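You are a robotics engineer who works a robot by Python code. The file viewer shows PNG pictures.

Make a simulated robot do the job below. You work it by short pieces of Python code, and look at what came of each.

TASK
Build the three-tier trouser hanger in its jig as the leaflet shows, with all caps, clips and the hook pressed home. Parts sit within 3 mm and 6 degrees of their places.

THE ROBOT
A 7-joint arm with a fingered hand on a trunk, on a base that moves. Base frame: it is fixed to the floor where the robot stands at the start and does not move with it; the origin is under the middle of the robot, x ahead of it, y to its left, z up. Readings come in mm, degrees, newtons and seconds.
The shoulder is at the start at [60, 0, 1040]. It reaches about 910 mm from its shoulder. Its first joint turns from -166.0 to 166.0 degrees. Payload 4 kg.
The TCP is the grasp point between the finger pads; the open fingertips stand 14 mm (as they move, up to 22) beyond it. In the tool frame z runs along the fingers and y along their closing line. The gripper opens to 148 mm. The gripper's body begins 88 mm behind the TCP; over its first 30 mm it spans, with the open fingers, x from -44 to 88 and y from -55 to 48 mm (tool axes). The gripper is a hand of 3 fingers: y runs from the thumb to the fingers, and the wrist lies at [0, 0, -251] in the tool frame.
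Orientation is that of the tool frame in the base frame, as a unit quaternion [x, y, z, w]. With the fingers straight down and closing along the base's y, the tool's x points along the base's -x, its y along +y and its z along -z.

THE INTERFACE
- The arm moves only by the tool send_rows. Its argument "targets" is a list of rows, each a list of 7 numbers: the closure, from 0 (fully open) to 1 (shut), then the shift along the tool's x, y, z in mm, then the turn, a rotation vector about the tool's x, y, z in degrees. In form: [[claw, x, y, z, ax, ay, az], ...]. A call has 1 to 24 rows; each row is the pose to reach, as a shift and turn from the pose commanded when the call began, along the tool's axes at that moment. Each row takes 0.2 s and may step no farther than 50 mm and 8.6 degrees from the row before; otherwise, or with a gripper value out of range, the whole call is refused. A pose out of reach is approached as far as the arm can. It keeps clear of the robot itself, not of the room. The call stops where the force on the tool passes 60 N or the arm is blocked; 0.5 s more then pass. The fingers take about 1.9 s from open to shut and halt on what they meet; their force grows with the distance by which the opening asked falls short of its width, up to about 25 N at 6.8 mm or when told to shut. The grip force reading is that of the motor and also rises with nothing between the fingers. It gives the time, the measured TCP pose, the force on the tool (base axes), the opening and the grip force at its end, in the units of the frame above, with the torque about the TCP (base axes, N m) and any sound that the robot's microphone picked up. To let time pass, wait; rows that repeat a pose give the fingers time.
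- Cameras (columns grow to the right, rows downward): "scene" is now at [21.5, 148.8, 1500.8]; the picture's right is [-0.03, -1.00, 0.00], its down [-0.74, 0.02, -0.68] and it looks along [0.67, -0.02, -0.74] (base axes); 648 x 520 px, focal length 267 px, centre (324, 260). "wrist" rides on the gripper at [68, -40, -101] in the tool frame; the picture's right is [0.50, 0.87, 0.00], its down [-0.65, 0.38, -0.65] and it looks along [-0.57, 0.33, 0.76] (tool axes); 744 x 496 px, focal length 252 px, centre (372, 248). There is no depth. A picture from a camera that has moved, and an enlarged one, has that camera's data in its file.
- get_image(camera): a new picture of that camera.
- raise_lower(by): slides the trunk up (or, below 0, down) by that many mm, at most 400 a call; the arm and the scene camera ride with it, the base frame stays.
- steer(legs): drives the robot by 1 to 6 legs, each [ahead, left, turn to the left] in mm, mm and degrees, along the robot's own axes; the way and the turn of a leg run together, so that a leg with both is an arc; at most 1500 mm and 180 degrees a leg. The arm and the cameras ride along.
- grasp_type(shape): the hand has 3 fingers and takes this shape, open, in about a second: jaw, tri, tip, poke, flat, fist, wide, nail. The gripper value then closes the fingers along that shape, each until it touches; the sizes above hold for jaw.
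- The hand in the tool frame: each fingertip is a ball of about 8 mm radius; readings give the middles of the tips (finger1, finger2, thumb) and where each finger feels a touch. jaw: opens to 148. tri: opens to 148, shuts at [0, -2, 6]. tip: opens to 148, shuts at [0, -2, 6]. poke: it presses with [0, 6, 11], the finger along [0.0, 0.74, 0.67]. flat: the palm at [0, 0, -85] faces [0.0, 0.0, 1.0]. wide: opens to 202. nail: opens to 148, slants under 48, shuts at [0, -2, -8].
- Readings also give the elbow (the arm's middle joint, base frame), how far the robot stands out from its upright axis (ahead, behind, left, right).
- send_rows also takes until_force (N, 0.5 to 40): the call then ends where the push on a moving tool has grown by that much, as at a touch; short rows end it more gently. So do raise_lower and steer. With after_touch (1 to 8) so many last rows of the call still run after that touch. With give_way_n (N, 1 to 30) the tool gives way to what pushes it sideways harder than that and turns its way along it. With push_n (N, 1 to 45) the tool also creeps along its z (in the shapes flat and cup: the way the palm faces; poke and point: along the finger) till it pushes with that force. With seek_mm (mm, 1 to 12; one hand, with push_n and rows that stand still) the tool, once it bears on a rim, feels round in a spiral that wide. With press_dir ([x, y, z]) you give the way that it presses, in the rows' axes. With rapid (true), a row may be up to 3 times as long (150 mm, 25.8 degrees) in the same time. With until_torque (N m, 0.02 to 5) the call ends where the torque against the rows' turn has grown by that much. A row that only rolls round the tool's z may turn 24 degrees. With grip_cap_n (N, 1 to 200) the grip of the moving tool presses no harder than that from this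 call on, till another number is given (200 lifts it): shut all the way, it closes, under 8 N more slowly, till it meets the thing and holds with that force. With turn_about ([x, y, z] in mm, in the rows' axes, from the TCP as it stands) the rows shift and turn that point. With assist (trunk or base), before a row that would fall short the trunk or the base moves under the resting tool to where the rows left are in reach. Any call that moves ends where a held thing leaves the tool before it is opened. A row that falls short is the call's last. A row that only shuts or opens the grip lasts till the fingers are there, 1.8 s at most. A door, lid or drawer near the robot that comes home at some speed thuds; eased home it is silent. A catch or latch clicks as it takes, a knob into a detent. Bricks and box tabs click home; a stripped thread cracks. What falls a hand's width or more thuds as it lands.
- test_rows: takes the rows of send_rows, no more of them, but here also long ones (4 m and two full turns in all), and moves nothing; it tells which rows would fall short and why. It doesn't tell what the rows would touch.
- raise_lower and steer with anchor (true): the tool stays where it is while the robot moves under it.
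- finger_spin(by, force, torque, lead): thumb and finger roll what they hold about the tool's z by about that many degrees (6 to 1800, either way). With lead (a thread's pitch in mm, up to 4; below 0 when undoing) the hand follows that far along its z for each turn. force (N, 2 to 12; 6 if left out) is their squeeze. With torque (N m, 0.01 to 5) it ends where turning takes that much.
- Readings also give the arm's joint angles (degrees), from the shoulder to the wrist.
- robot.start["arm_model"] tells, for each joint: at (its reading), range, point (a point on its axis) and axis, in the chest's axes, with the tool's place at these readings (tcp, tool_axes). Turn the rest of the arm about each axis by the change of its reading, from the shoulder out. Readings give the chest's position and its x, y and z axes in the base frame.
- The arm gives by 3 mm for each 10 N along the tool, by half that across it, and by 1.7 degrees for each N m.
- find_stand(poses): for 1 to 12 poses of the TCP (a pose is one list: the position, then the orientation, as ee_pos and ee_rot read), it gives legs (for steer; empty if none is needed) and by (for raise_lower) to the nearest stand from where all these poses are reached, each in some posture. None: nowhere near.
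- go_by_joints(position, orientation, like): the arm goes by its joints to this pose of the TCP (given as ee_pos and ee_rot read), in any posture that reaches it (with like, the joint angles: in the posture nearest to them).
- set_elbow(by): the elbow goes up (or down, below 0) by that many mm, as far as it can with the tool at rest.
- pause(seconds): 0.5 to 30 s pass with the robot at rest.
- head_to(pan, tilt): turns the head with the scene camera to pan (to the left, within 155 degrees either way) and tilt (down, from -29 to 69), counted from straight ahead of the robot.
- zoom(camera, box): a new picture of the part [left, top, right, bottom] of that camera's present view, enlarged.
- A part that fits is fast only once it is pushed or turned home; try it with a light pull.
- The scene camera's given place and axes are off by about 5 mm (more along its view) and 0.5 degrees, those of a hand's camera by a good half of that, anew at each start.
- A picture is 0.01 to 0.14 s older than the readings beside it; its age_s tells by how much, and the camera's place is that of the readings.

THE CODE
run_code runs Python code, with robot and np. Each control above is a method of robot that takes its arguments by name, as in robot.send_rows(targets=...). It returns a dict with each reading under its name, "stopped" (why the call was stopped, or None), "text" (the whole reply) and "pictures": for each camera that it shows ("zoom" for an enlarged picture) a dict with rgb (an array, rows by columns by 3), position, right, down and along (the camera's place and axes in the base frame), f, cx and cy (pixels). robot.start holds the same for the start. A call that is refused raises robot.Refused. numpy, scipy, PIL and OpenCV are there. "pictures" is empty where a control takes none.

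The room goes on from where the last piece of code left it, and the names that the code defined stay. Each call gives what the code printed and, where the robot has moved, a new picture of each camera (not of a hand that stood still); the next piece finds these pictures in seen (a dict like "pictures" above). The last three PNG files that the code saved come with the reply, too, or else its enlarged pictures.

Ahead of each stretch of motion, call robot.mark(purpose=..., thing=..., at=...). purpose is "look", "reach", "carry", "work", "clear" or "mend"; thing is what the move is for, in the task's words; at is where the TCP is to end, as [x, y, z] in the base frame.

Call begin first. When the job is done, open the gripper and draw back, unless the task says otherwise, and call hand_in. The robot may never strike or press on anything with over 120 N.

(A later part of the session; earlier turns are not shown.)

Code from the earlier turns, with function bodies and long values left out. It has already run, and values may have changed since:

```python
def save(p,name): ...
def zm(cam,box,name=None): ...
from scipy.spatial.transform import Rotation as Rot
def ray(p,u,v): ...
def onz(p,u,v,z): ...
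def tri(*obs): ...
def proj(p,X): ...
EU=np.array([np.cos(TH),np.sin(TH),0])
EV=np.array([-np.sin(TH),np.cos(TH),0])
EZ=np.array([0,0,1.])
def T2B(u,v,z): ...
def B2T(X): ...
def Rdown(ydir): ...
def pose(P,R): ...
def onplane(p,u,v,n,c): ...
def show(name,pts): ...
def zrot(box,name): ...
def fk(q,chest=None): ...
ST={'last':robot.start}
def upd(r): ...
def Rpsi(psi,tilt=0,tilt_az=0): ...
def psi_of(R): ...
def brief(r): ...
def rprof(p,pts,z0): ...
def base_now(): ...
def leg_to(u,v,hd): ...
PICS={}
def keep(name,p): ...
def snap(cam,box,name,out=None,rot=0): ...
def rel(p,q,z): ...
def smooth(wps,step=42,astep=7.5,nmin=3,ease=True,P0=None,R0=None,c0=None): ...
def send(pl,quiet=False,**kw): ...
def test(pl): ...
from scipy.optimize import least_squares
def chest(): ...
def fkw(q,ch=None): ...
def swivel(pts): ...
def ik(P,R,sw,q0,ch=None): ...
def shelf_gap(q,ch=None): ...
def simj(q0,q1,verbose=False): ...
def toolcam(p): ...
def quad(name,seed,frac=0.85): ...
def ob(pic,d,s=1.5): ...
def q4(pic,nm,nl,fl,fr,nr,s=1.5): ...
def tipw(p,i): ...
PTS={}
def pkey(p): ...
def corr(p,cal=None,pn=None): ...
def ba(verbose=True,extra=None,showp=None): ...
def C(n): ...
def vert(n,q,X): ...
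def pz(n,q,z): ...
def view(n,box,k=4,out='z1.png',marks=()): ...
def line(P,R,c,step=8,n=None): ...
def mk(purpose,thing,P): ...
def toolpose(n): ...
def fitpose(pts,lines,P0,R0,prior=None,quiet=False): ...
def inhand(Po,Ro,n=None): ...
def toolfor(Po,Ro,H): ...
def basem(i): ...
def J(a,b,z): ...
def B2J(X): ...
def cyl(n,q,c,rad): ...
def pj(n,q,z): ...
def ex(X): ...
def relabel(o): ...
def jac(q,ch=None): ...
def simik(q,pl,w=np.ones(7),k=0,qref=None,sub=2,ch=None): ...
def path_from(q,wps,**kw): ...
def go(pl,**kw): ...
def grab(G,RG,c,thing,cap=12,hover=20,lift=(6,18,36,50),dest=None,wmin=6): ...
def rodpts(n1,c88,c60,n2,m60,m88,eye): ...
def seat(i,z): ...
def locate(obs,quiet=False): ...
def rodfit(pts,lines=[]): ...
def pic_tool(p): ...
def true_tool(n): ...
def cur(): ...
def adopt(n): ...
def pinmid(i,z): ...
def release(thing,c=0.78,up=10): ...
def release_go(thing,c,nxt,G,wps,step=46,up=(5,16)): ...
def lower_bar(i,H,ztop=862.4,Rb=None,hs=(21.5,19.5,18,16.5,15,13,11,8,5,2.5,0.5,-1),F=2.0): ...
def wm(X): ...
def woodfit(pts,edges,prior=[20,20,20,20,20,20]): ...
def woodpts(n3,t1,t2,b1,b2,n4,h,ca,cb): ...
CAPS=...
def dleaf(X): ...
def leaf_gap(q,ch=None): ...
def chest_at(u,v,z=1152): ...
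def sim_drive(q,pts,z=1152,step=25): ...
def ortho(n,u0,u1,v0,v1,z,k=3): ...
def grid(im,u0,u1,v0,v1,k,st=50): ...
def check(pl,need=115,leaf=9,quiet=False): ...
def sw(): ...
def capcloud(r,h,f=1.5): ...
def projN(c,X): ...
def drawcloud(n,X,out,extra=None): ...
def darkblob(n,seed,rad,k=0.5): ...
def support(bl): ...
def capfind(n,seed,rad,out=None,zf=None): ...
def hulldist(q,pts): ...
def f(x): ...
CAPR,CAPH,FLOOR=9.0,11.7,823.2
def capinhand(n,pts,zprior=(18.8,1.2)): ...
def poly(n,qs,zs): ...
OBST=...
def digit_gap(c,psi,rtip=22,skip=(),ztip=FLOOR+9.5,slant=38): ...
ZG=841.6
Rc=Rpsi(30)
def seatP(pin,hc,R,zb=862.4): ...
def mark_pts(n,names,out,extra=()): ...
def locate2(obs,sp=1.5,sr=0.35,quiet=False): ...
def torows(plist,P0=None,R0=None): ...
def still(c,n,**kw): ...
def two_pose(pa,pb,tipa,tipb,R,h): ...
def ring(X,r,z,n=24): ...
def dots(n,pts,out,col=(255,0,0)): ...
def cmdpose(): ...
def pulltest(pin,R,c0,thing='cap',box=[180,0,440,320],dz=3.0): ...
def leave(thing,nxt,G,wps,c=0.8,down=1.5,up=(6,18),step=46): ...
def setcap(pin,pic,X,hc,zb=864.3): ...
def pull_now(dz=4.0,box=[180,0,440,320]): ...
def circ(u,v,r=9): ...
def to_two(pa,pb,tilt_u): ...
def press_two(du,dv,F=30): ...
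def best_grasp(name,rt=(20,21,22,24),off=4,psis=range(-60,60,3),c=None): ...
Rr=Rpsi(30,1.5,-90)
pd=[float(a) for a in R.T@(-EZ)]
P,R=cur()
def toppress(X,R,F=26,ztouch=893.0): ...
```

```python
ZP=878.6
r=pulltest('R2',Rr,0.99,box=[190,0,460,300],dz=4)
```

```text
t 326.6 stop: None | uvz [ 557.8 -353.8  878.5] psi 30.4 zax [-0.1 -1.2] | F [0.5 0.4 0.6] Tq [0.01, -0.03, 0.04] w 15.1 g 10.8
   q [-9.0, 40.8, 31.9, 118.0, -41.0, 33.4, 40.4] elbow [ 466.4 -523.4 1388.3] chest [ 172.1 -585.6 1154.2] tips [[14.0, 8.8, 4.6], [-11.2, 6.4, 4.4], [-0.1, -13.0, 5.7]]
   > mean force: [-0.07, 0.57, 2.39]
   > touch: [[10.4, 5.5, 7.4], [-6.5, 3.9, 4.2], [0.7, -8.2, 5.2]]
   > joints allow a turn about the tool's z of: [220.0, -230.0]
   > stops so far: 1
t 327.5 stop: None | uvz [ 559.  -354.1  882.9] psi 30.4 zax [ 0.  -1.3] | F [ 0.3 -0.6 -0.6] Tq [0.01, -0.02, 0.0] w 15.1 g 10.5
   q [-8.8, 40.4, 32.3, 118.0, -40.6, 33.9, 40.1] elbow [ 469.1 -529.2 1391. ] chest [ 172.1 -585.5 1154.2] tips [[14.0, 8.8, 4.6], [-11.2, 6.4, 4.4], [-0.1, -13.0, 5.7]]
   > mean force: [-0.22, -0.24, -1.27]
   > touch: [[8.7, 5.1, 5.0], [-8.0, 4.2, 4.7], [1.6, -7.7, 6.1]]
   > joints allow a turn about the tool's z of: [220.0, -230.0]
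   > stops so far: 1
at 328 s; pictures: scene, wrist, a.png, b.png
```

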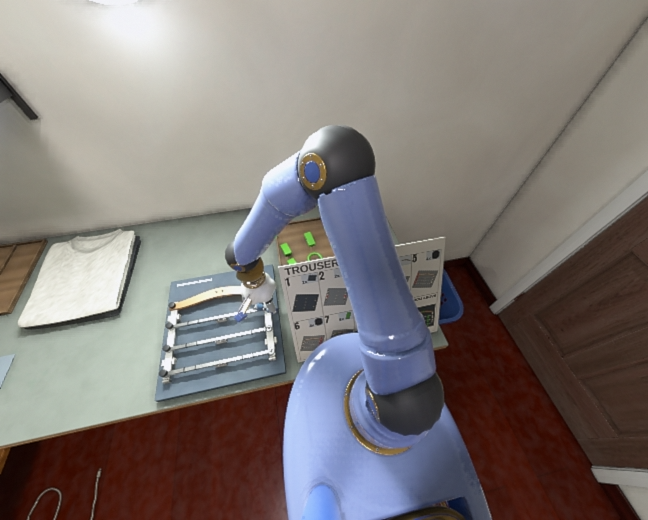

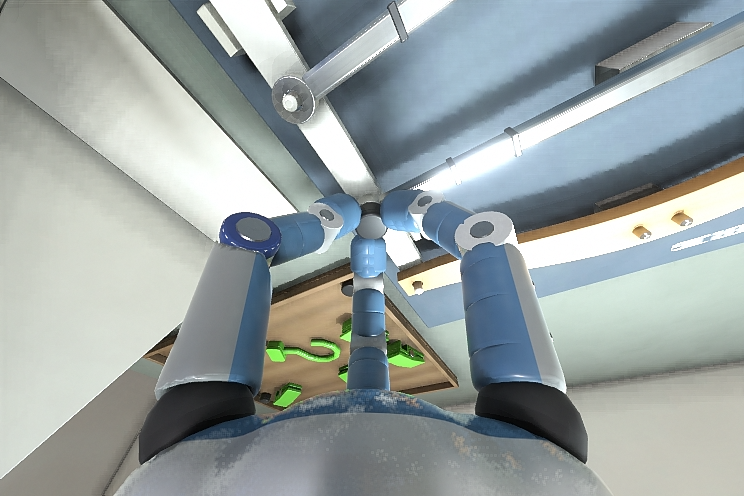

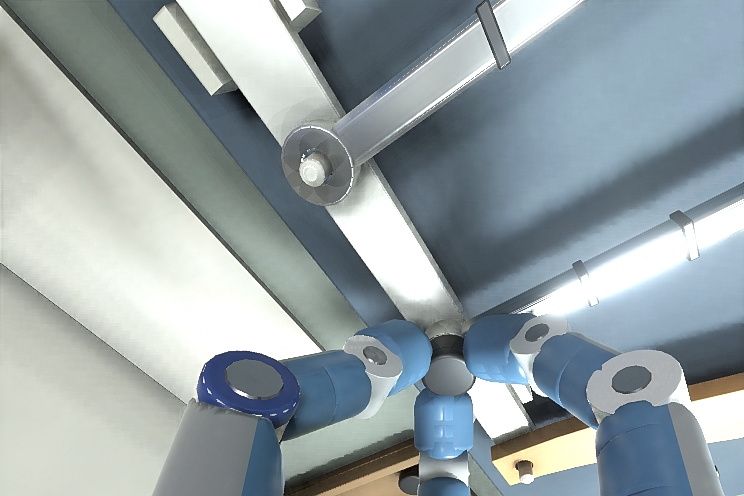

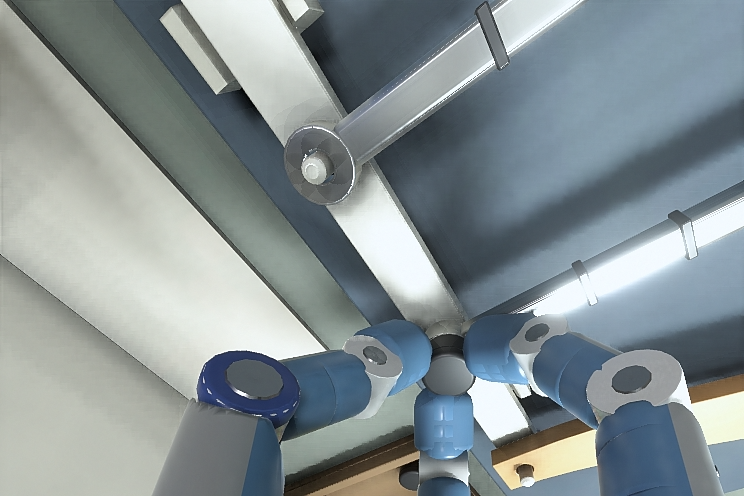

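```python
bg=best_grasp('c8',rt=(22,23),off=2,psis=range(-60,70,3))
for o in bg: print('  ',[x if isinstance(x,str) else float(x) for x in o])
print([(ps,digit_gap(B2T(CAPS['c8']),ps,22,skip=('c8',))) for ps in range(-50,70,10)])
```

```text
[5.5, 12.0, 5.5, 'k6', 23.0, 66.0, 0.0, 0.0]
   [5.5, 12.0, 5.5, 'k6', 23.0, -54.0, 0.0, 0.0]
   [5.5, 11.4, 5.5, 'k6', 23.0, 63.0, 0.0, 0.0]
   [5.5, 11.4, 5.5, 'k6', 23.0, -57.0, 0.0, 0.0]
[(-50, (np.float64(10.3), 'k6')), (-40, (np.float64(5.7), 'k6')), (-30, (np.float64(0.3), 'k6')), (-20, (np.float64(-4.8), 'k6')), (-10, (np.float64(-9.5), 'k6')), (0, (np.float64(-9.5), 'k6')), (10, (np.float64(-9.5), 'k6')), (20, (np.float64(-9.1), 'k6')), (30, (np.float64(-4.0), 'k6')), (40, (np.float64(1.4), 'k6')), (50, (np.float64(6.2), 'k6')), (60, (np.float64(10.0), 'k6'))]
at 328 s; pictures: none, as the robot has not moved
```

```python
c=B2T(CAPS['c8']);G=T2B(c[0],c[1],ZG);RG=Rpsi(58)
wps=[(0.8,T2B(635,-345,914),Rpsi(34,1,-90)),(0.8,T2B(690,-450,910),Rpsi(45)),(0.8,T2B(c[0]+6,c[1]+18,ZG+46),RG),(0.8,G+EZ*26,RG)]
r=leave('cap','cap',G,wps,down=4,up=(6,20))
q=snap('wrist',[290,140,450,300],'c8a','c8a.png')
```

```text
rows 16 leaf gaps [174.  28.  16.  56.  31.] end swivel -28 end q [ 37.  49.  38. 110. -47.  39. -27.] margins [127.  69. 107.  29. 117.  67. 132.] OK
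rows 12 leaf gaps [174.  53.  27.  58.  47.] end swivel -27 end q [ 36.  49.  38. 109. -47.  39. -27.] margins [128.  69. 107.  33. 117.  67. 137.] OK
t 332.4 stop: None | uvz [ 670.5 -636.3  868.6] psi 57.8 zax [0.  0.1] | F [-0.3 -0.  -0.1] Tq [-0.01, -0.01, 0.0] w 29.9 g 0.0
   q [36.6, 48.8, 37.8, 109.3, -47.1, 38.8, -27.2] elbow [ 467.  -727.7 1352.8] chest [ 172.1 -585.5 1154.1] tips [[20.8, 10.7, 6.0], [-20.0, 10.3, 5.8], [0.1, -21.7, 5.9]]
   > joints allow a turn about the tool's z of: [290.0, -160.0]
   > stops so far: 1
   swivel -28 leaf gaps [184.  57.  72.  63. 151.]
at 332 s; pictures: scene, wrist, c8a.png
```

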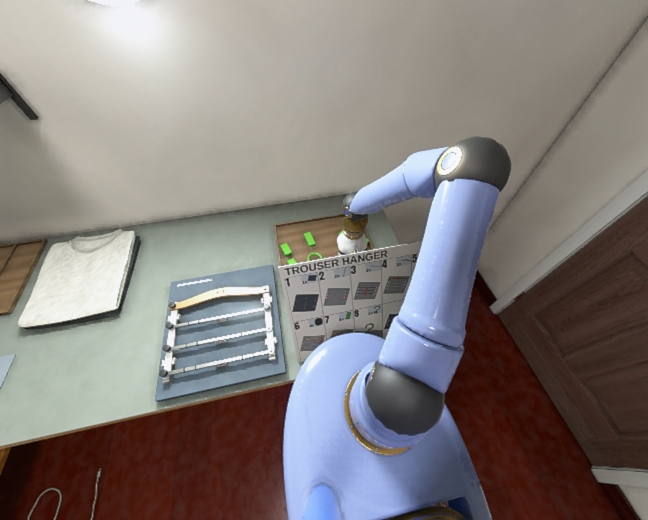

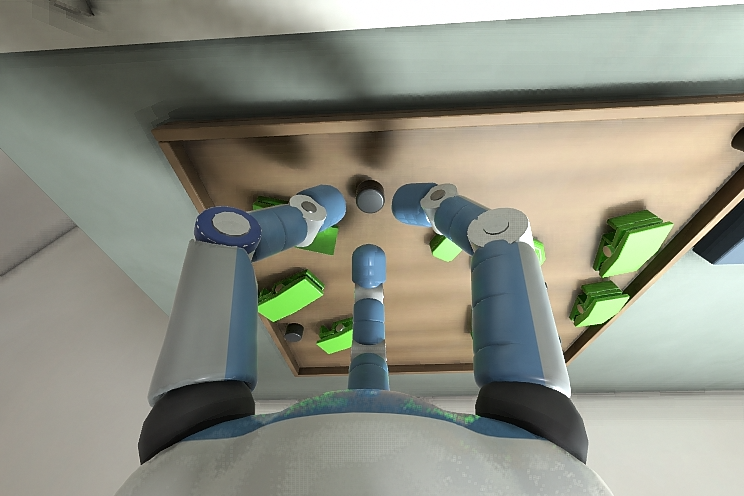

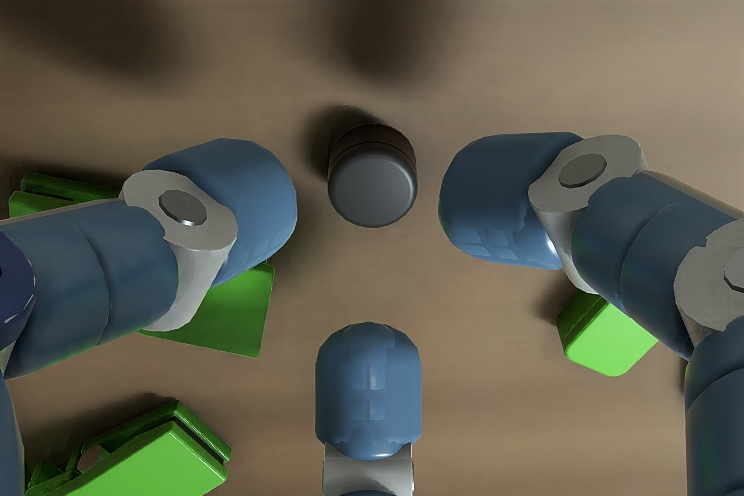

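```python
def capfit(n,pts):
    pts=np.array(pts,float);cl=capcloud(CAPR,CAPH);X=onz(C(n),*pts.mean(axis=0),FLOOR+6)
    def g(x): return hulldist(projN(C(n),cl+[x[0],x[1],FLOOR]),pts)
    def jac_(x): return np.column_stack([(g(x+d)-g(x-d))/0.1 for d in np.eye(2)*0.05])
    t=least_squares(g,X[:2],jac=jac_);Y=np.array([t.x[0],t.x[1],FLOOR]);print('cap',B2T(Y),t.fun);return Y
Y=capfit('c8a',[(372,124),(328,180),(417,180),(372,227),(344,134),(401,134),(340,214),(405,214)])
snap('wrist',[555,195,705,335],'k12_v1','k12.png');snap('wrist',[245,255,365,365],'k45_v1','k45.png')
G=Y.copy();G[2]=840.8
Pt=PTS['R3'].copy();Pt[2]=882
r=grab(G,RG,0.8,'cap',cap=12,dest=Pt,lift=(6,18,36,56))
q=snap('wrist',[320,175,420,255],'c8h','c8h.png')
```

```text
cap [ 670.9 -636.7  823.2] [0.8 0.5 0.5 1.3 1.  1.  1.1 1.1]
t 333.8 stop: None | uvz [ 671.3 -635.9  841.3] psi 57.8 zax [0.  0.1] | F [-0.1 -0.5  0.5] Tq [0.01, 0.01, -0.02] w 29.9 g 0.0
   q [34.3, 51.8, 34.8, 108.5, -49.4, 36.0, -25.3] elbow [ 479.1 -727.7 1337.9] chest [ 172.4 -585.6 1154.1] tips [[20.8, 10.7, 6.0], [-20.0, 10.3, 5.8], [0.1, -21.7, 5.9]]
   > touch: [[18.4, 10.4, 15.4], -, -]
   > joints allow a turn about the tool's z of: [290.0, -160.0]
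   > stops so far: 1
t 335.3 stop: None | uvz [ 671.2 -636.   841.1] psi 57.8 zax [0.  0.1] | F [-0.1  0.   0. ] Tq [0.02, -0.01, 0.0] w 13.5 g 11.8
   q [34.3, 51.8, 34.7, 108.5, -49.4, 36.0, -25.2] elbow [ 479.1 -727.7 1337.9] chest [ 172.3 -585.6 1154. ] tips [[14.3, 6.4, 6.1], [-12.9, 6.5, 4.8], [0.3, -11.4, 4.4]]
   > mean force: [-0.68, 1.01, 1.63]
   > touch: [[9.3, 6.1, 6.0], [-8.1, 5.5, 5.7], [-0.8, -5.7, 4.8]]
   > joints allow a turn about the tool's z of: [290.0, -160.0]
   > stops so far: 1
t 336.6 stop: None | uvz [ 670.3 -635.   897.5] psi 57.8 zax [ 0.1 -0. ] | F [-0.3 -0.   0.9] Tq [-0.04, 0.02, 0.01] w 14.3 g 12.1
   q [38.8, 45.5, 41.2, 109.7, -44.4, 42.0, -28.8] elbow [ 449.2 -729.8 1369. ] chest [ 172.7 -585.7 1153.8] tips [[13.3, 6.8, 4.7], [-12.9, 6.5, 4.8], [-0.6, -11.2, 3.9]]
   > touch: [[8.6, 4.9, 5.6], [-8.0, 4.9, 5.0], [-0.4, -5.8, 4.9]]
   > joints allow a turn about the tool's z of: [290.0, -160.0]
   > stops so far: 1
at 337 s; pictures: scene, wrist, k12.png, k45.png, c8h.png
```

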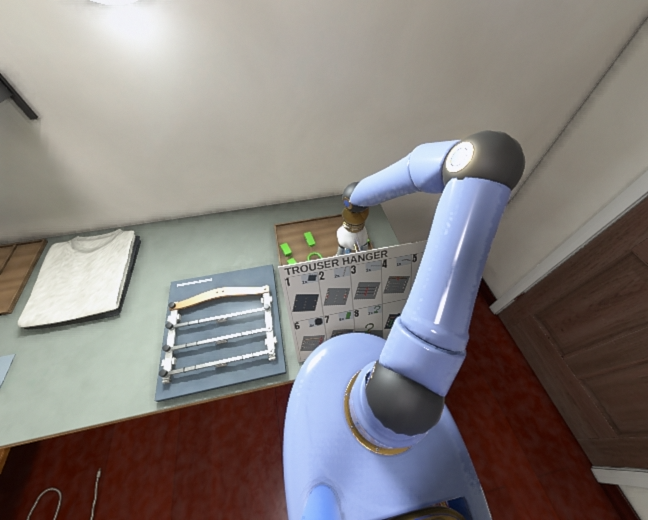

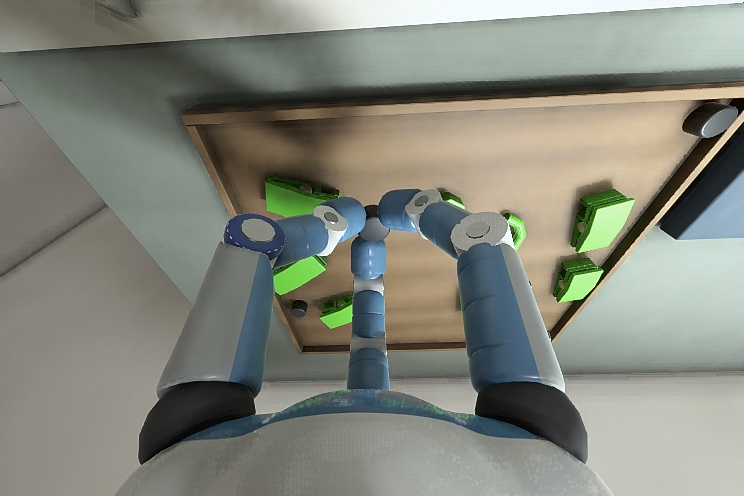

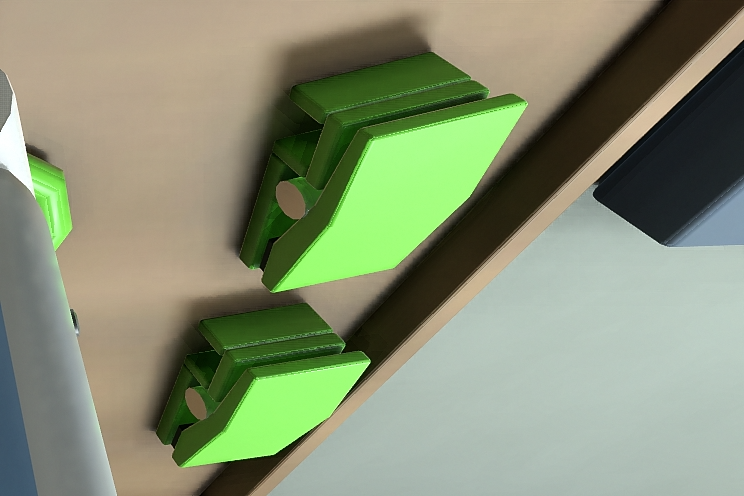

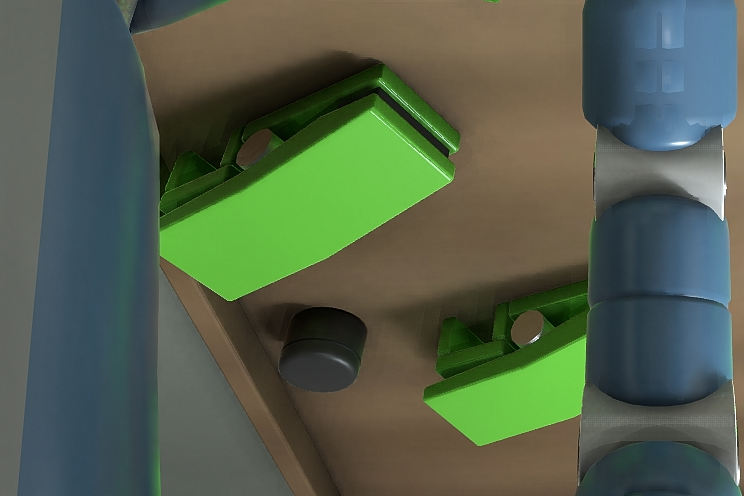

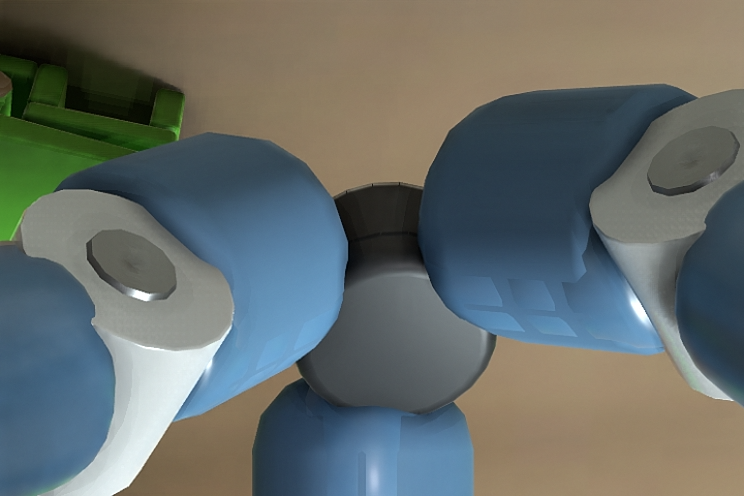

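```python
del OBST['c8']
def capinhand2(n,pts,zprior=(18.3,1.0),cxy=None):
    Pw,Rw=true_tool(n);cl=capcloud(CAPR,CAPH)*[1,1,-1];pts=np.array(pts,float)
    tips=np.array(ST['last']['fingertips'])[:,:2]
    A=2*(tips[1:]-tips[0]);b=(tips[1:]**2).sum(1)-(tips[0]**2).sum();cc=np.linalg.solve(A,b)
    def g(x):
        Q=Rot.from_rotvec(np.radians([x[3],x[4],0])).as_matrix();top=x[:3]+Q@[0,0,-11]
        return np.r_[hulldist(projN(C(n),Pw+(cl@Q.T+x[:3])@Rw.T),pts)/1.5,(top[:2]-cc)/0.7,(x[2]-zprior[0])/zprior[1],x[3:]/4]
    def jac_(x): return np.column_stack([(g(x+d)-g(x-d))/0.1 for d in np.eye(5)*0.05])
    t=least_squares(g,[cc[0],cc[1],zprior[0],0,0],jac=jac_);print('tips centre',cc,'bottom centre',t.x[:3].round(2).tolist(),'lean',t.x[3:],'res',t.fun)
    return t.x[:3],Rot.from_rotvec(np.radians([t.x[3],t.x[4],0])).as_matrix()
hc,Qc=capinhand2('c8h',[(334,198),(355,187),(380,182),(405,184),(424,189),(297,365),(310,390),(495,337),(488,365),(470,390),(445,405)])
snap('wrist',[255,165,355,232],'k6_v1','a.png');snap('wrist',[654,80,744,160],'c7_v2','b.png')
```

```text
tips centre [0.2 2.5] bottom centre [0.41, 2.62, 17.65] lean [1.2 0.5] res [ 0.4 -0.8 -0.9  0.2  0.8  1.3 -1.5  0.4 -0.7 -0.7  0.8  0.1  0.5 -0.7
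  0.3  0.1]
at 337 s; pictures: a.png, b.png
```

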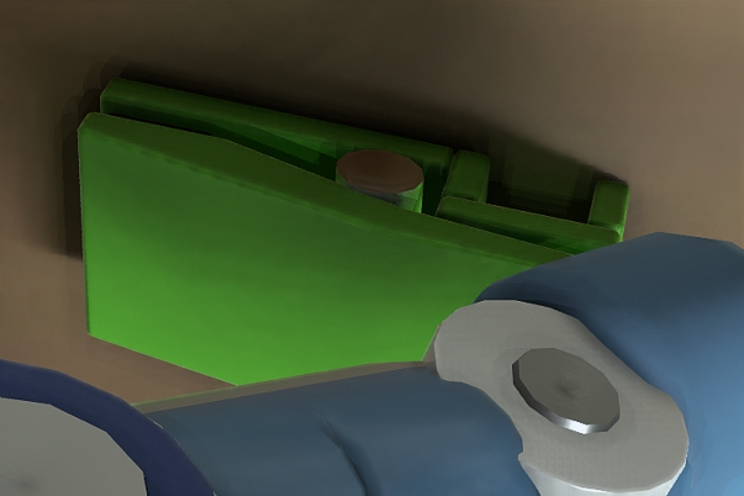

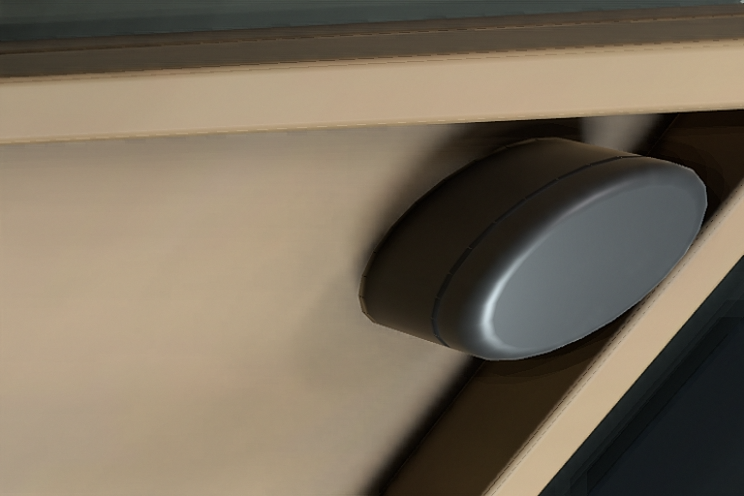

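```python
Y7=capfit('c7_v2',[(360,295),(372,322),(385,240),(440,183),(510,145),(555,138),(660,159),(707,195),(690,245),(620,315),(550,350),(490,360)])
for p_ in [(0,143),(744,108)]: print('near rim inner top',pz('c7_v2',p_,831.5))
for p_ in [(482,496),(744,180)]: print('left rim inner top',pz('c7_v2',p_,831.5))
PTS['R3']=J(98.3,-139.2,869.)
Pt=seatP('R3',hc,Rc,864.3);print(B2T(Pt))
mk('carry','cap',Pt)
wps=[(1,T2B(680,-470,910),Rpsi(44)),(1,Pt+EZ*26-EV*18+EU*12,Rc),(1,Pt+EZ*19,Rc)]
r=go(smooth(wps,step=44))
snap('wrist',[320,160,420,240],'R3b');mark_pts('R3b',['R3'],'a.png',extra=[PTS['R3']-EZ*6.6])
```

```text
cap [ 641.1 -423.9  823.2] [ 0.4 -0.1  2.   0.2  0.1  0.7  0.1  0.5  0.9  0.3  1.6  0.3]
near rim inner top [ 628.7 -485.2  831.5]
near rim inner top [ 628.4 -417.4  831.5]
left rim inner top [ 665.3 -411.5  831.5]
left rim inner top [ 634.6 -411.7  831.5]
[ 621.9 -356.7  881.9]
rows 9 leaf gaps [182.  60.  46.  47.  79.] end swivel -24 end q [ -3.  44.  35. 107. -37.  41.  30.] margins [128.  73. 106.  38. 120.  70. 142.] OK
t 338.8 stop: None | uvz [ 620.6 -356.9  901. ] psi 30.3 zax [-0.2 -0. ] | F [-0.3 -0.3 -0.1] Tq [0.01, 0.02, 0.0] w 13.3 g 11.5
   q [-3.6, 43.6, 34.4, 107.2, -36.6, 40.9, 29.5] elbow [ 482.9 -545.3 1375.9] chest [ 172.5 -585.6 1154.3] tips [[12.6, 7.5, 4.8], [-12.9, 6.5, 4.8], [0.2, -9.7, 3.7]]
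   > touch: [[7.6, 6.7, 6.1], [-7.7, 6.2, 5.6], [0.5, -6.8, 4.5]]
   > joints allow a turn about the tool's z of: [220.0, -220.0]
   > stops so far: 1
   swivel -23 leaf gaps [187.  59.  45.  81.  78.]
R3b R3 400.5 282.3
R3b [ 623.9 -355.   862.4] 399.8 247.9
at 339 s; pictures: scene, wrist, a.png
```

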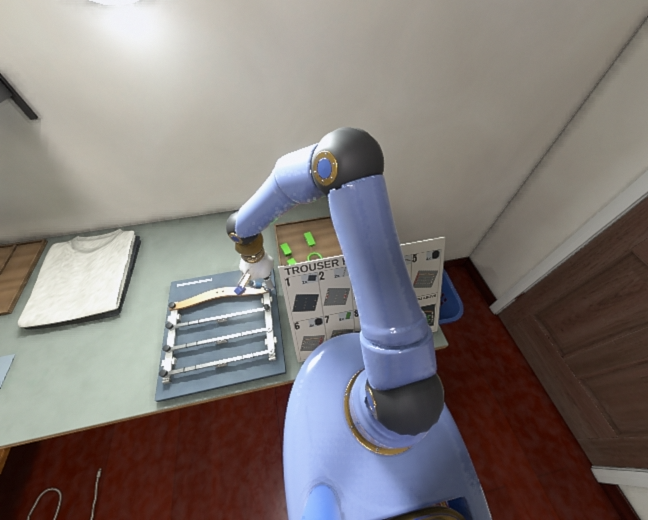

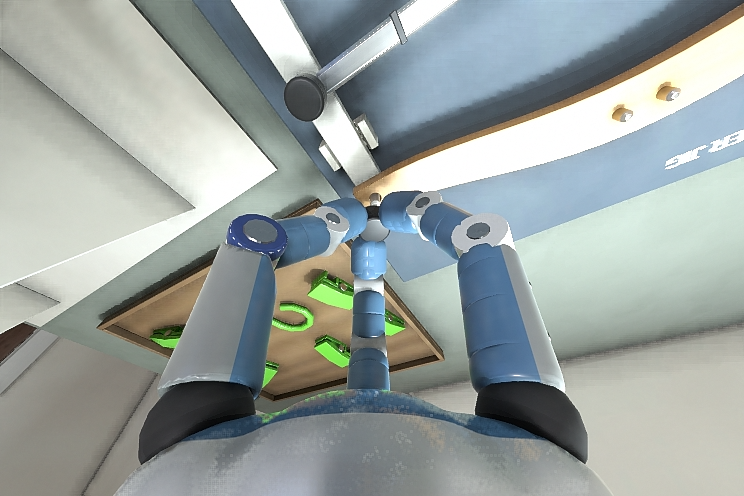

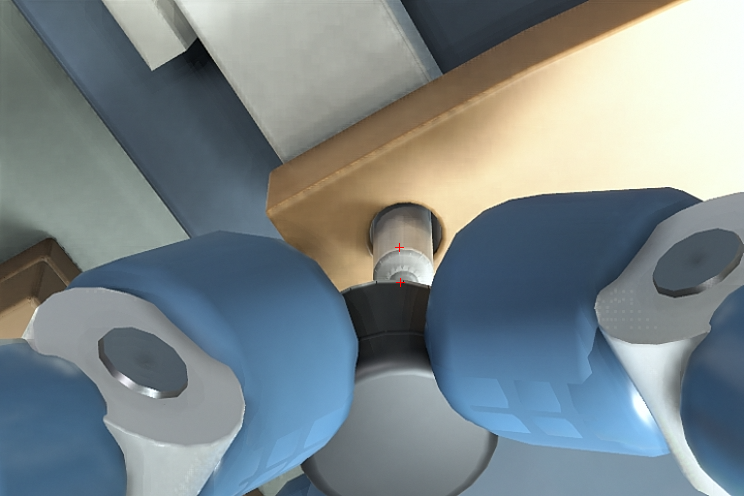

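```python
hc,Qc=capinhand2('R3b',[(342,293),(360,285),(385,281),(410,282),(429,287),(301,458),(310,482),(498,432),(492,462),(475,485)],zprior=(17.8,1))
a=pj('R3b',(404,286),869);print(a);X=J(a[0],a[1],869.)
snap('wrist',[595,65,695,132],'studs_v2')
r=setcap('R3','R3b',X,hc,zb=864.5)
snap('wrist',[320,160,420,240],'R3e','a.png')
```

```text
tips centre [-0.   3.5] bottom centre [0.18, 3.39, 17.84] lean [0.4 1.6] res [-0.4 -0.8 -0.2  0.2  0.8  2.2 -1.5  0.8 -0.5 -0.2 -0.1 -0.1  0.   0.1
  0.4]
[  98.8 -139.1  869. ]
from [ 620.7 -357.4  901.2] to [ 621.6 -356.8  882.3]
t 340.6 stop: None | uvz [ 622.7 -356.   880.2] psi 30.3 zax [-0.1  0.1] | F [-1.2 -0.1  2.7] Tq [-0.02, -0.02, 0.0] w 13.2 g 12.0
   q [-5.0, 46.0, 32.5, 106.7, -38.1, 38.7, 30.5] elbow [ 492.3 -540.9 1364.3] chest [ 172.3 -585.7 1154.3] tips [[12.6, 7.5, 4.8], [-11.5, 8.2, 5.5], [0.2, -9.7, 3.7]]
   > touch: [[8.8, 7.5, 5.1], [-7.9, 5.7, 4.6], [0.0, -5.9, 3.9]]
   > joints allow a turn about the tool's z of: [220.0, -220.0]
   > stops so far: 1
at 341 s; pictures: scene, wrist, a.png
```

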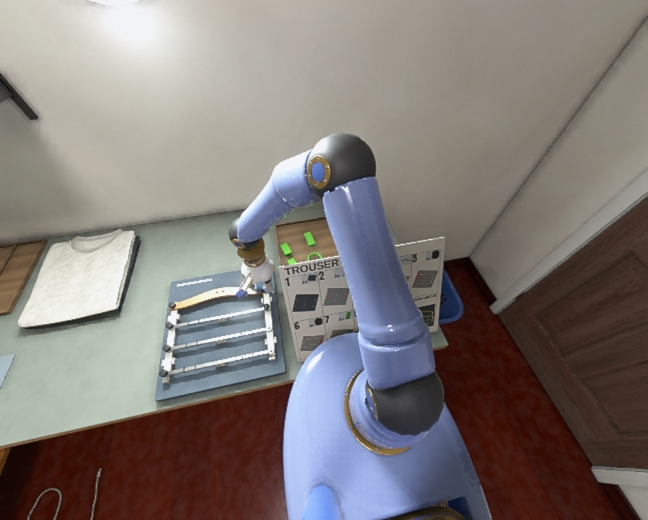

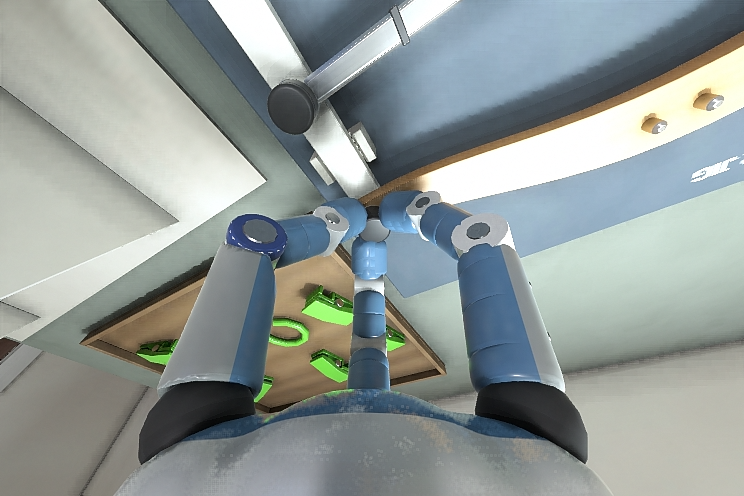

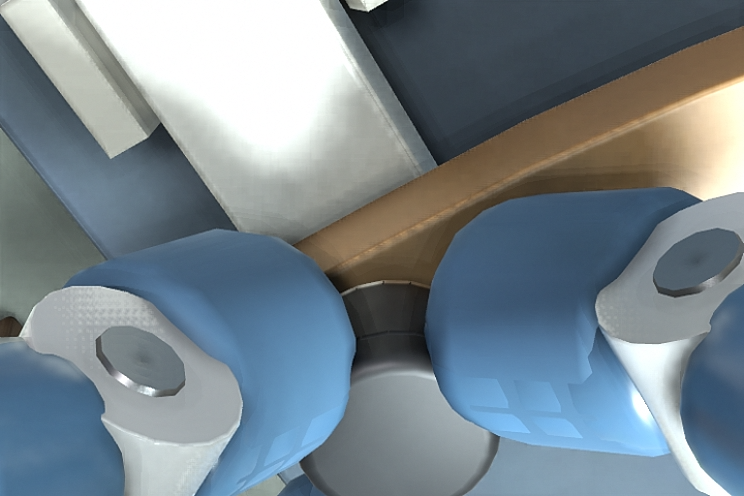

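```python
PTS['R3']=J(98.6,-139.1,869.);PTS['R2']=J(33.4,-139.2,869.)
T,R2=to_two('R2','R3',-0.5)
snap('wrist',[280,140,400,220],'tp1');snap('wrist',[325,220,415,280],'tp2')
dots('tp1',ring(PTS['R2'],9,862.6)+ring(PTS['R2'],7.5,874.3),'a.png')
dots('tp2',ring(PTS['R3'],9,863.4)+ring(PTS['R3'],7.5,875.1),'b.png')
P,R=true_tool('tp1');tips=np.array(ST['last']['fingertips']);print([B2J(P+R@t) for t in tips],B2T(P),B2T(cur()[0]),B2T(T))
```

```text
rows 6 leaf gaps [179.  48.  32.  82.  64.] end swivel -23 end q [ -4.  42.  36. 112. -35.  36.  31.] margins [159.  72. 111.  35. 126.  74. 141.] OK
t 342.3 stop: None | uvz [ 590.4 -337.1  902.4] psi 30.3 zax [-0.3  3.3] | F [ 0.   0.  -0.3] Tq [-0.02, 0.02, 0.01] w 57.3 g 0.1
   q [-3.5, 41.9, 36.8, 112.0, -36.3, 36.4, 32.6] elbow [ 477.2 -548.9 1383.8] chest [ 173.7 -586.  1154. ] tips [[31.8, 17.8, 6.4], [-32.4, 18.8, 5.9], [-0.2, -36.3, 6.4]]
   > joints allow a turn about the tool's z of: [220.0, -230.0]
   > stops so far: 1
[array([ 65.5, -84.9, 897.7]), array([  98.2, -140.1,  894.8]), array([  34.4, -139.4,  894.8])] [ 591.3 -337.8  902. ] [ 590.9 -337.5  902.2] [ 592.  -337.1  894.4]
at 342 s; pictures: scene, wrist, a.png, b.png
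```

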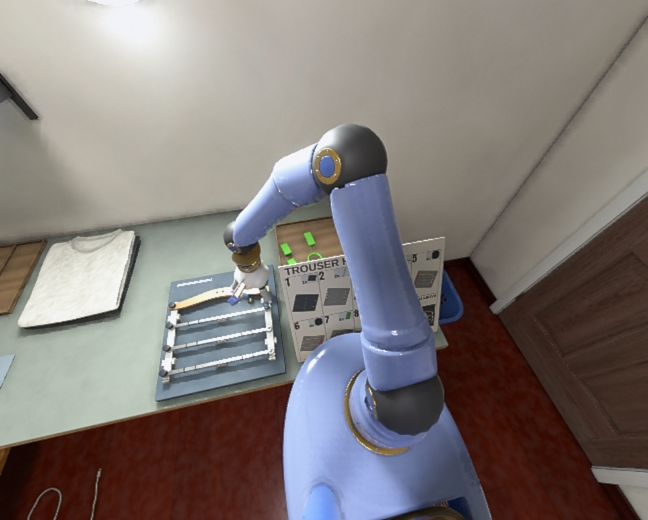

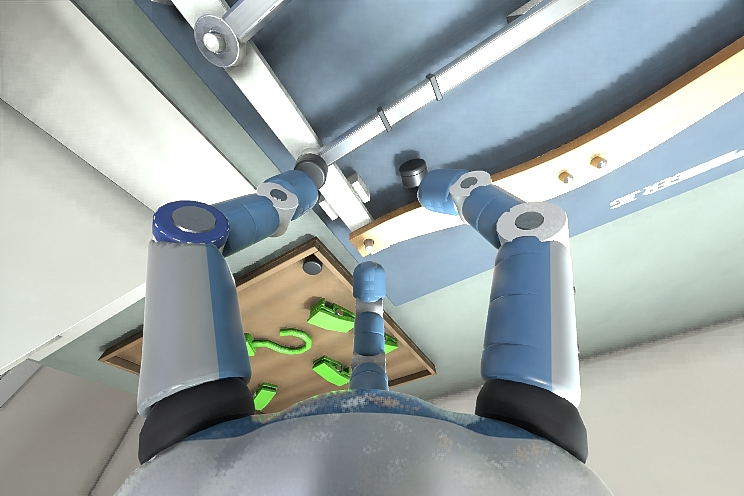

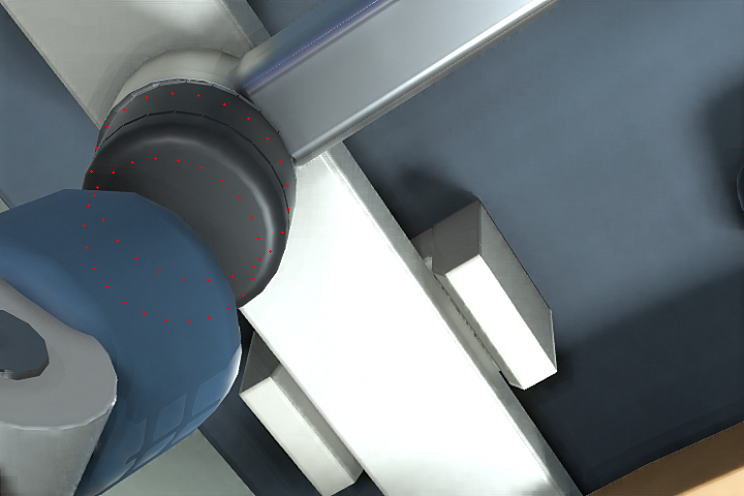

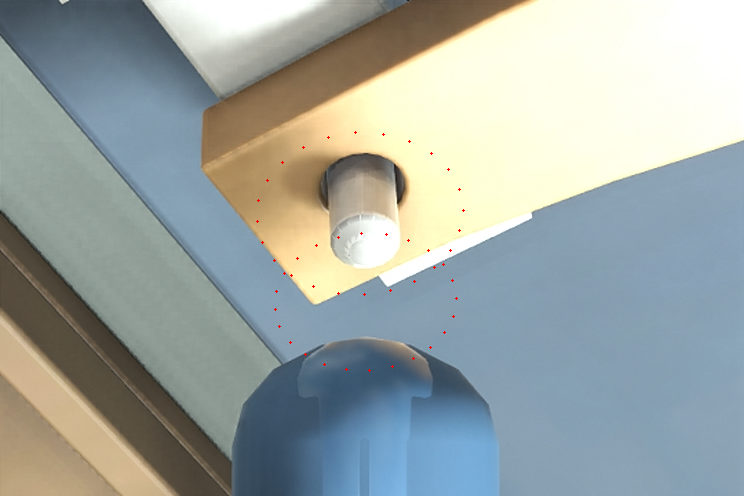

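```python
print(ST['last']['text'])
snap('wrist',[372,135,462,205],'drop1','a.png')
snap('scene',[215,275,285,335],'drop2','b.png')
```

```text
time: 342.3
ee_pos: [650.1, -199.0, 902.4]
ee_rot: [0.398, 0.917, 0.022, -0.019]
ft_force: [0.0, 0.0, -0.3]
wrist_torque: [-0.02, 0.02, 0.01]
width: 57.3
grasp_force: 0.1
shape: jaw
fingertips: [[31.8, 17.8, 6.4], [-32.4, 18.8, 5.9], [-0.2, -36.3, 6.4]]
joint angles: [-3.5, 41.9, 36.8, 112.0, -36.3, 36.4, 32.6]
elbow: [586.2, -430.6, 1383.8]
joints allow a turn about the tool's z of: [220.0, -230.0]
trunk travel left (down, up): [-589.0, 1.0]
robot x, y, heading: [297.4, -531.7, 13.1]
stands out: [488.0, 330.0, 324.0, 313.0]
chest position: [298.3, -533.5, 1154.0]
chest axes: [[0.9743, 0.2253, -0.0001], [-0.2253, 0.9743, -0.0002], [0.0001, 0.0002, 1.0]]
head pan, tilt: [-11.9, 55.1]
stops so far: 1
at 342 s; pictures: a.png, b.png
```

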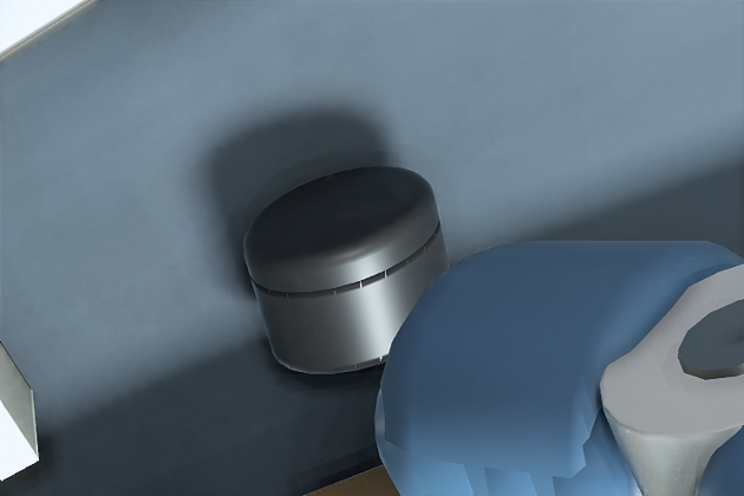

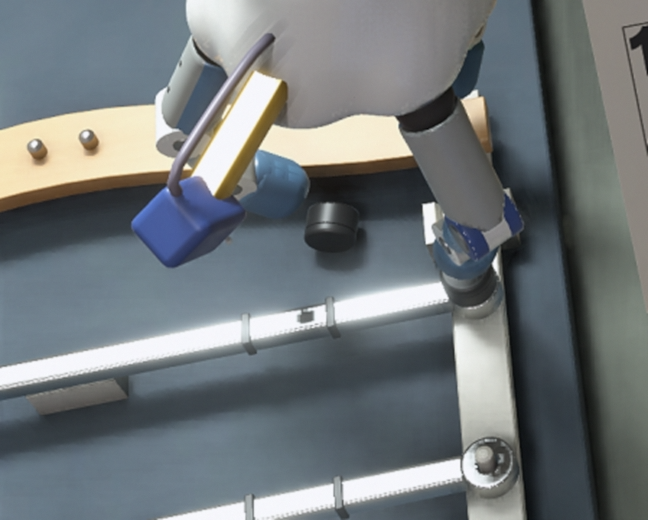

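```python
cl0=capcloud(CAPR,CAPH)   # bottom centre at origin, axis +z
def lying(x,zp=837.0):
    az=np.radians(x[2]);ax=np.cos(az)*EU+np.sin(az)*EV   # from open end to closed end
    e1=np.cross(EZ,ax);Q=np.column_stack([e1,np.cross(ax,e1),ax]);c=T2B(x[0],x[1],zp+CAPR)
    return c+(cl0-[0,0,CAPH/2])@Q.T
o1=np.array([(244,252),(258,213),(300,185),(345,171),(390,166),(420,178),(436,205),(446,255),(255,300),(272,355),(295,371),(330,374),(365,369)],float)
def g(x): return hulldist(projN(C('drop1'),lying(x,x[3])),o1)
X0=B2T(onz(C('drop1'),345,270,846));print(X0)
def gg(x): return np.r_[g(x),(x[3]-837)/0.5]
def jac_(x): return np.column_stack([(gg(x+d)-gg(x-d))/0.1 for d in np.eye(4)*0.05])
t=least_squares(gg,[X0[0],X0[1],170,837],jac=jac_);print(t.x,t.fun);xl=t.x
print('jig',B2J(T2B(xl[0],xl[1],846)))
dots('drop1',lying(xl,xl[3])[::3],'a.png');dots('drop2',lying(xl,xl[3])[::3],'b.png')
snap('wrist',[330,100,560,270],'drop3','c.png')
```

```text
[ 598.8 -305.1  846. ]
[ 598.6 -304.8  170.2  836.9] [ 2.8 -0.8 -1.9 -0.5 -0.7  1.8 -0.3  1.   0.2  0.1  0.1 -0.4 -1.6 -0.2]
jig [ 73.5 -88.7 846. ]
at 342 s; pictures: a.png, b.png, c.png
```

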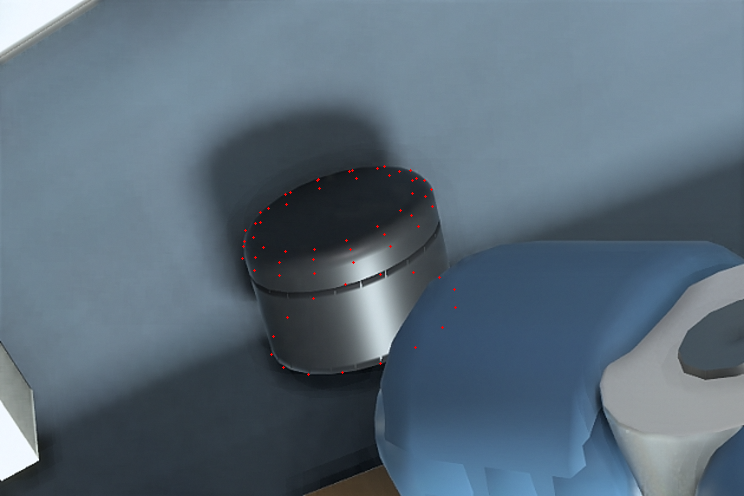

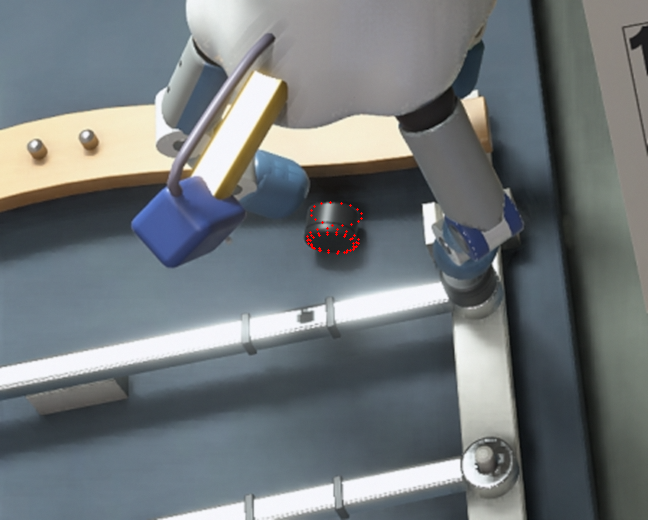

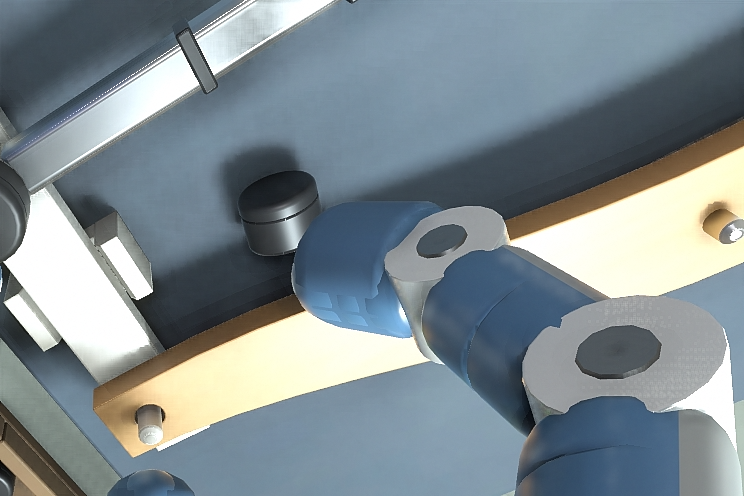

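```python
bar_near=[pj('drop3',p_,862.4) for p_ in [(95,408),(160,371),(230,340),(303,311),(510,240),(600,205),(680,168),(744,132)]]
bar_far=[pj('drop3',p_,862.4) for p_ in [(134,457),(210,424),(320,389),(430,362),(610,297),(744,262)]]
print(np.round(bar_near,1));print(np.round(bar_far,1))
print('rod far edge',[pj('drop3',p_,862.4) for p_ in [(32,194),(200,92),(335,0)]])
print('cradle',[pj('drop3',p_,853) for p_ in [(113,240),(152,288),(137,300),(100,248)]],B2J(PTS['df_fl']),B2J(PTS['df_nl']))
```

```text
[[  87.4 -147.6  862.4]
 [  86.5 -128.8  862.4]
 [  87.6 -110.9  862.4]
 [  89.5  -93.5  862.4]
 [  97.1  -48.9  862.4]
 [  99.2  -30.8  862.4]
 [  99.7  -15.2  862.4]
 [  98.7   -3.3  862.4]]
[[ 106.  -147.9  862.4]
 [ 106.9 -126.2  862.4]
 [ 111.7  -98.5  862.4]
 [ 118.5  -73.   862.4]
 [ 123.3  -32.4  862.4]
 [ 130.1   -4.9  862.4]]
rod far edge [array([  36.7, -129.1,  862.4]), array([ 37.2, -91.7, 862.4]), array([ 36.1, -64.8, 862.4])]
cradle [array([  56.7, -122.9,  853. ]), array([  71.3, -121.6,  853. ]), array([  72.2, -126.1,  853. ]), array([  56.8, -126.4,  853. ])] [  73.9 -122.9  851.2] [  57.7 -122.9  851.2]
at 342 s; pictures: none, as the robot has not moved
```

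```python
def finger_pt(n,px,az,off):
    """ray through px against the plane of the digit at tool azimuth az, offset off toward the camera; returns (r,z)"""
    Pw,Rw=true_tool(n);c=C(n);o=Rw.T@(np.array(c['position'])-Pw);X=onz(c,px[0],px[1],c['position'][2]-100);d=Rw.T@(X-np.array(c['position']))
    e=np.array([np.cos(np.radians(az)),np.sin(np.radians(az)),0]);nn=np.array([-e[1],e[0],0]);nn=nn*np.sign(nn@o)
    t=(off-nn@o)/(nn@d);p=o+t*d;return round(float(p@e),1),round(float(p[2]),1)
for n,a,b in [('c8a',(183,208),(583,171)),('c6h',(95,242),(688,173))]:
    print(n,PICS[n]['tips'])
    for off in (8,9.5,11): print(off,finger_pt(n,a,-90,off),finger_pt(n,b,30,off))
print('middle joints',finger_pt('c2full',(229,224),-90,11),finger_pt('c2full',(494,226),30,11))
snap('scene',[222,278,282,326],'hand_side','a.png')
for k in ['s3','s4']: print(k,[B2J(PTS[k+c]).tolist() for c in ['nl','fl','fr','nr']])
print([ (k,B2J(PTS[k]).tolist()) for k in PTS if k.startswith('sf') or k.startswith('jig')])
```

```text
c8a [[20.8, 10.7, 6.0], [-20.0, 10.3, 5.8], [0.1, -21.7, 5.9]]
8 (32.8, -9.9) (39.1, -5.5)
9.5 (33.0, -12.1) (39.2, -7.9)
11 (33.1, -14.3) (39.2, -10.3)
c6h [[11.8, 7.5, 4.1], [-12.0, 6.7, 5.9], [-0.6, -14.1, 6.4]]
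8 (25.5, -9.6) (31.4, -5.3)
9.5 (25.8, -11.8) (31.6, -7.7)
11 (26.2, -14.0) (31.9, -10.1)
middle joints (53.0, -39.8) (50.7, -39.3)
s3 [[27.451604349303285, 14.77251049104953, 852.3595570012236], [37.351473498019885, 14.673820461086294, 852.3591599340969], [37.28106989505603, -15.299864984016587, 852.3271880834086], [27.537880543945565, -15.074208772658022, 852.3823582632696]]
s4 [[112.07786944094889, 15.008279165895376, 852.4654378122518], [122.87717440643205, 14.371696710605965, 851.9276996579476], [122.84170398672482, -15.56312074384407, 852.1223936824188], [112.36182583363103, -14.969712596146994, 852.7729158126688]]
[('jig_fl', [204.27045791357227, 167.22739644937474, 836.2630763045411]), ('sf_fl', [116.32245923504605, 145.81279060626827, 851.3388476915975]), ('sf_fr', [116.31684630787916, 129.7061042691624, 851.3810181477712])]
at 342 s; pictures: a.png
```

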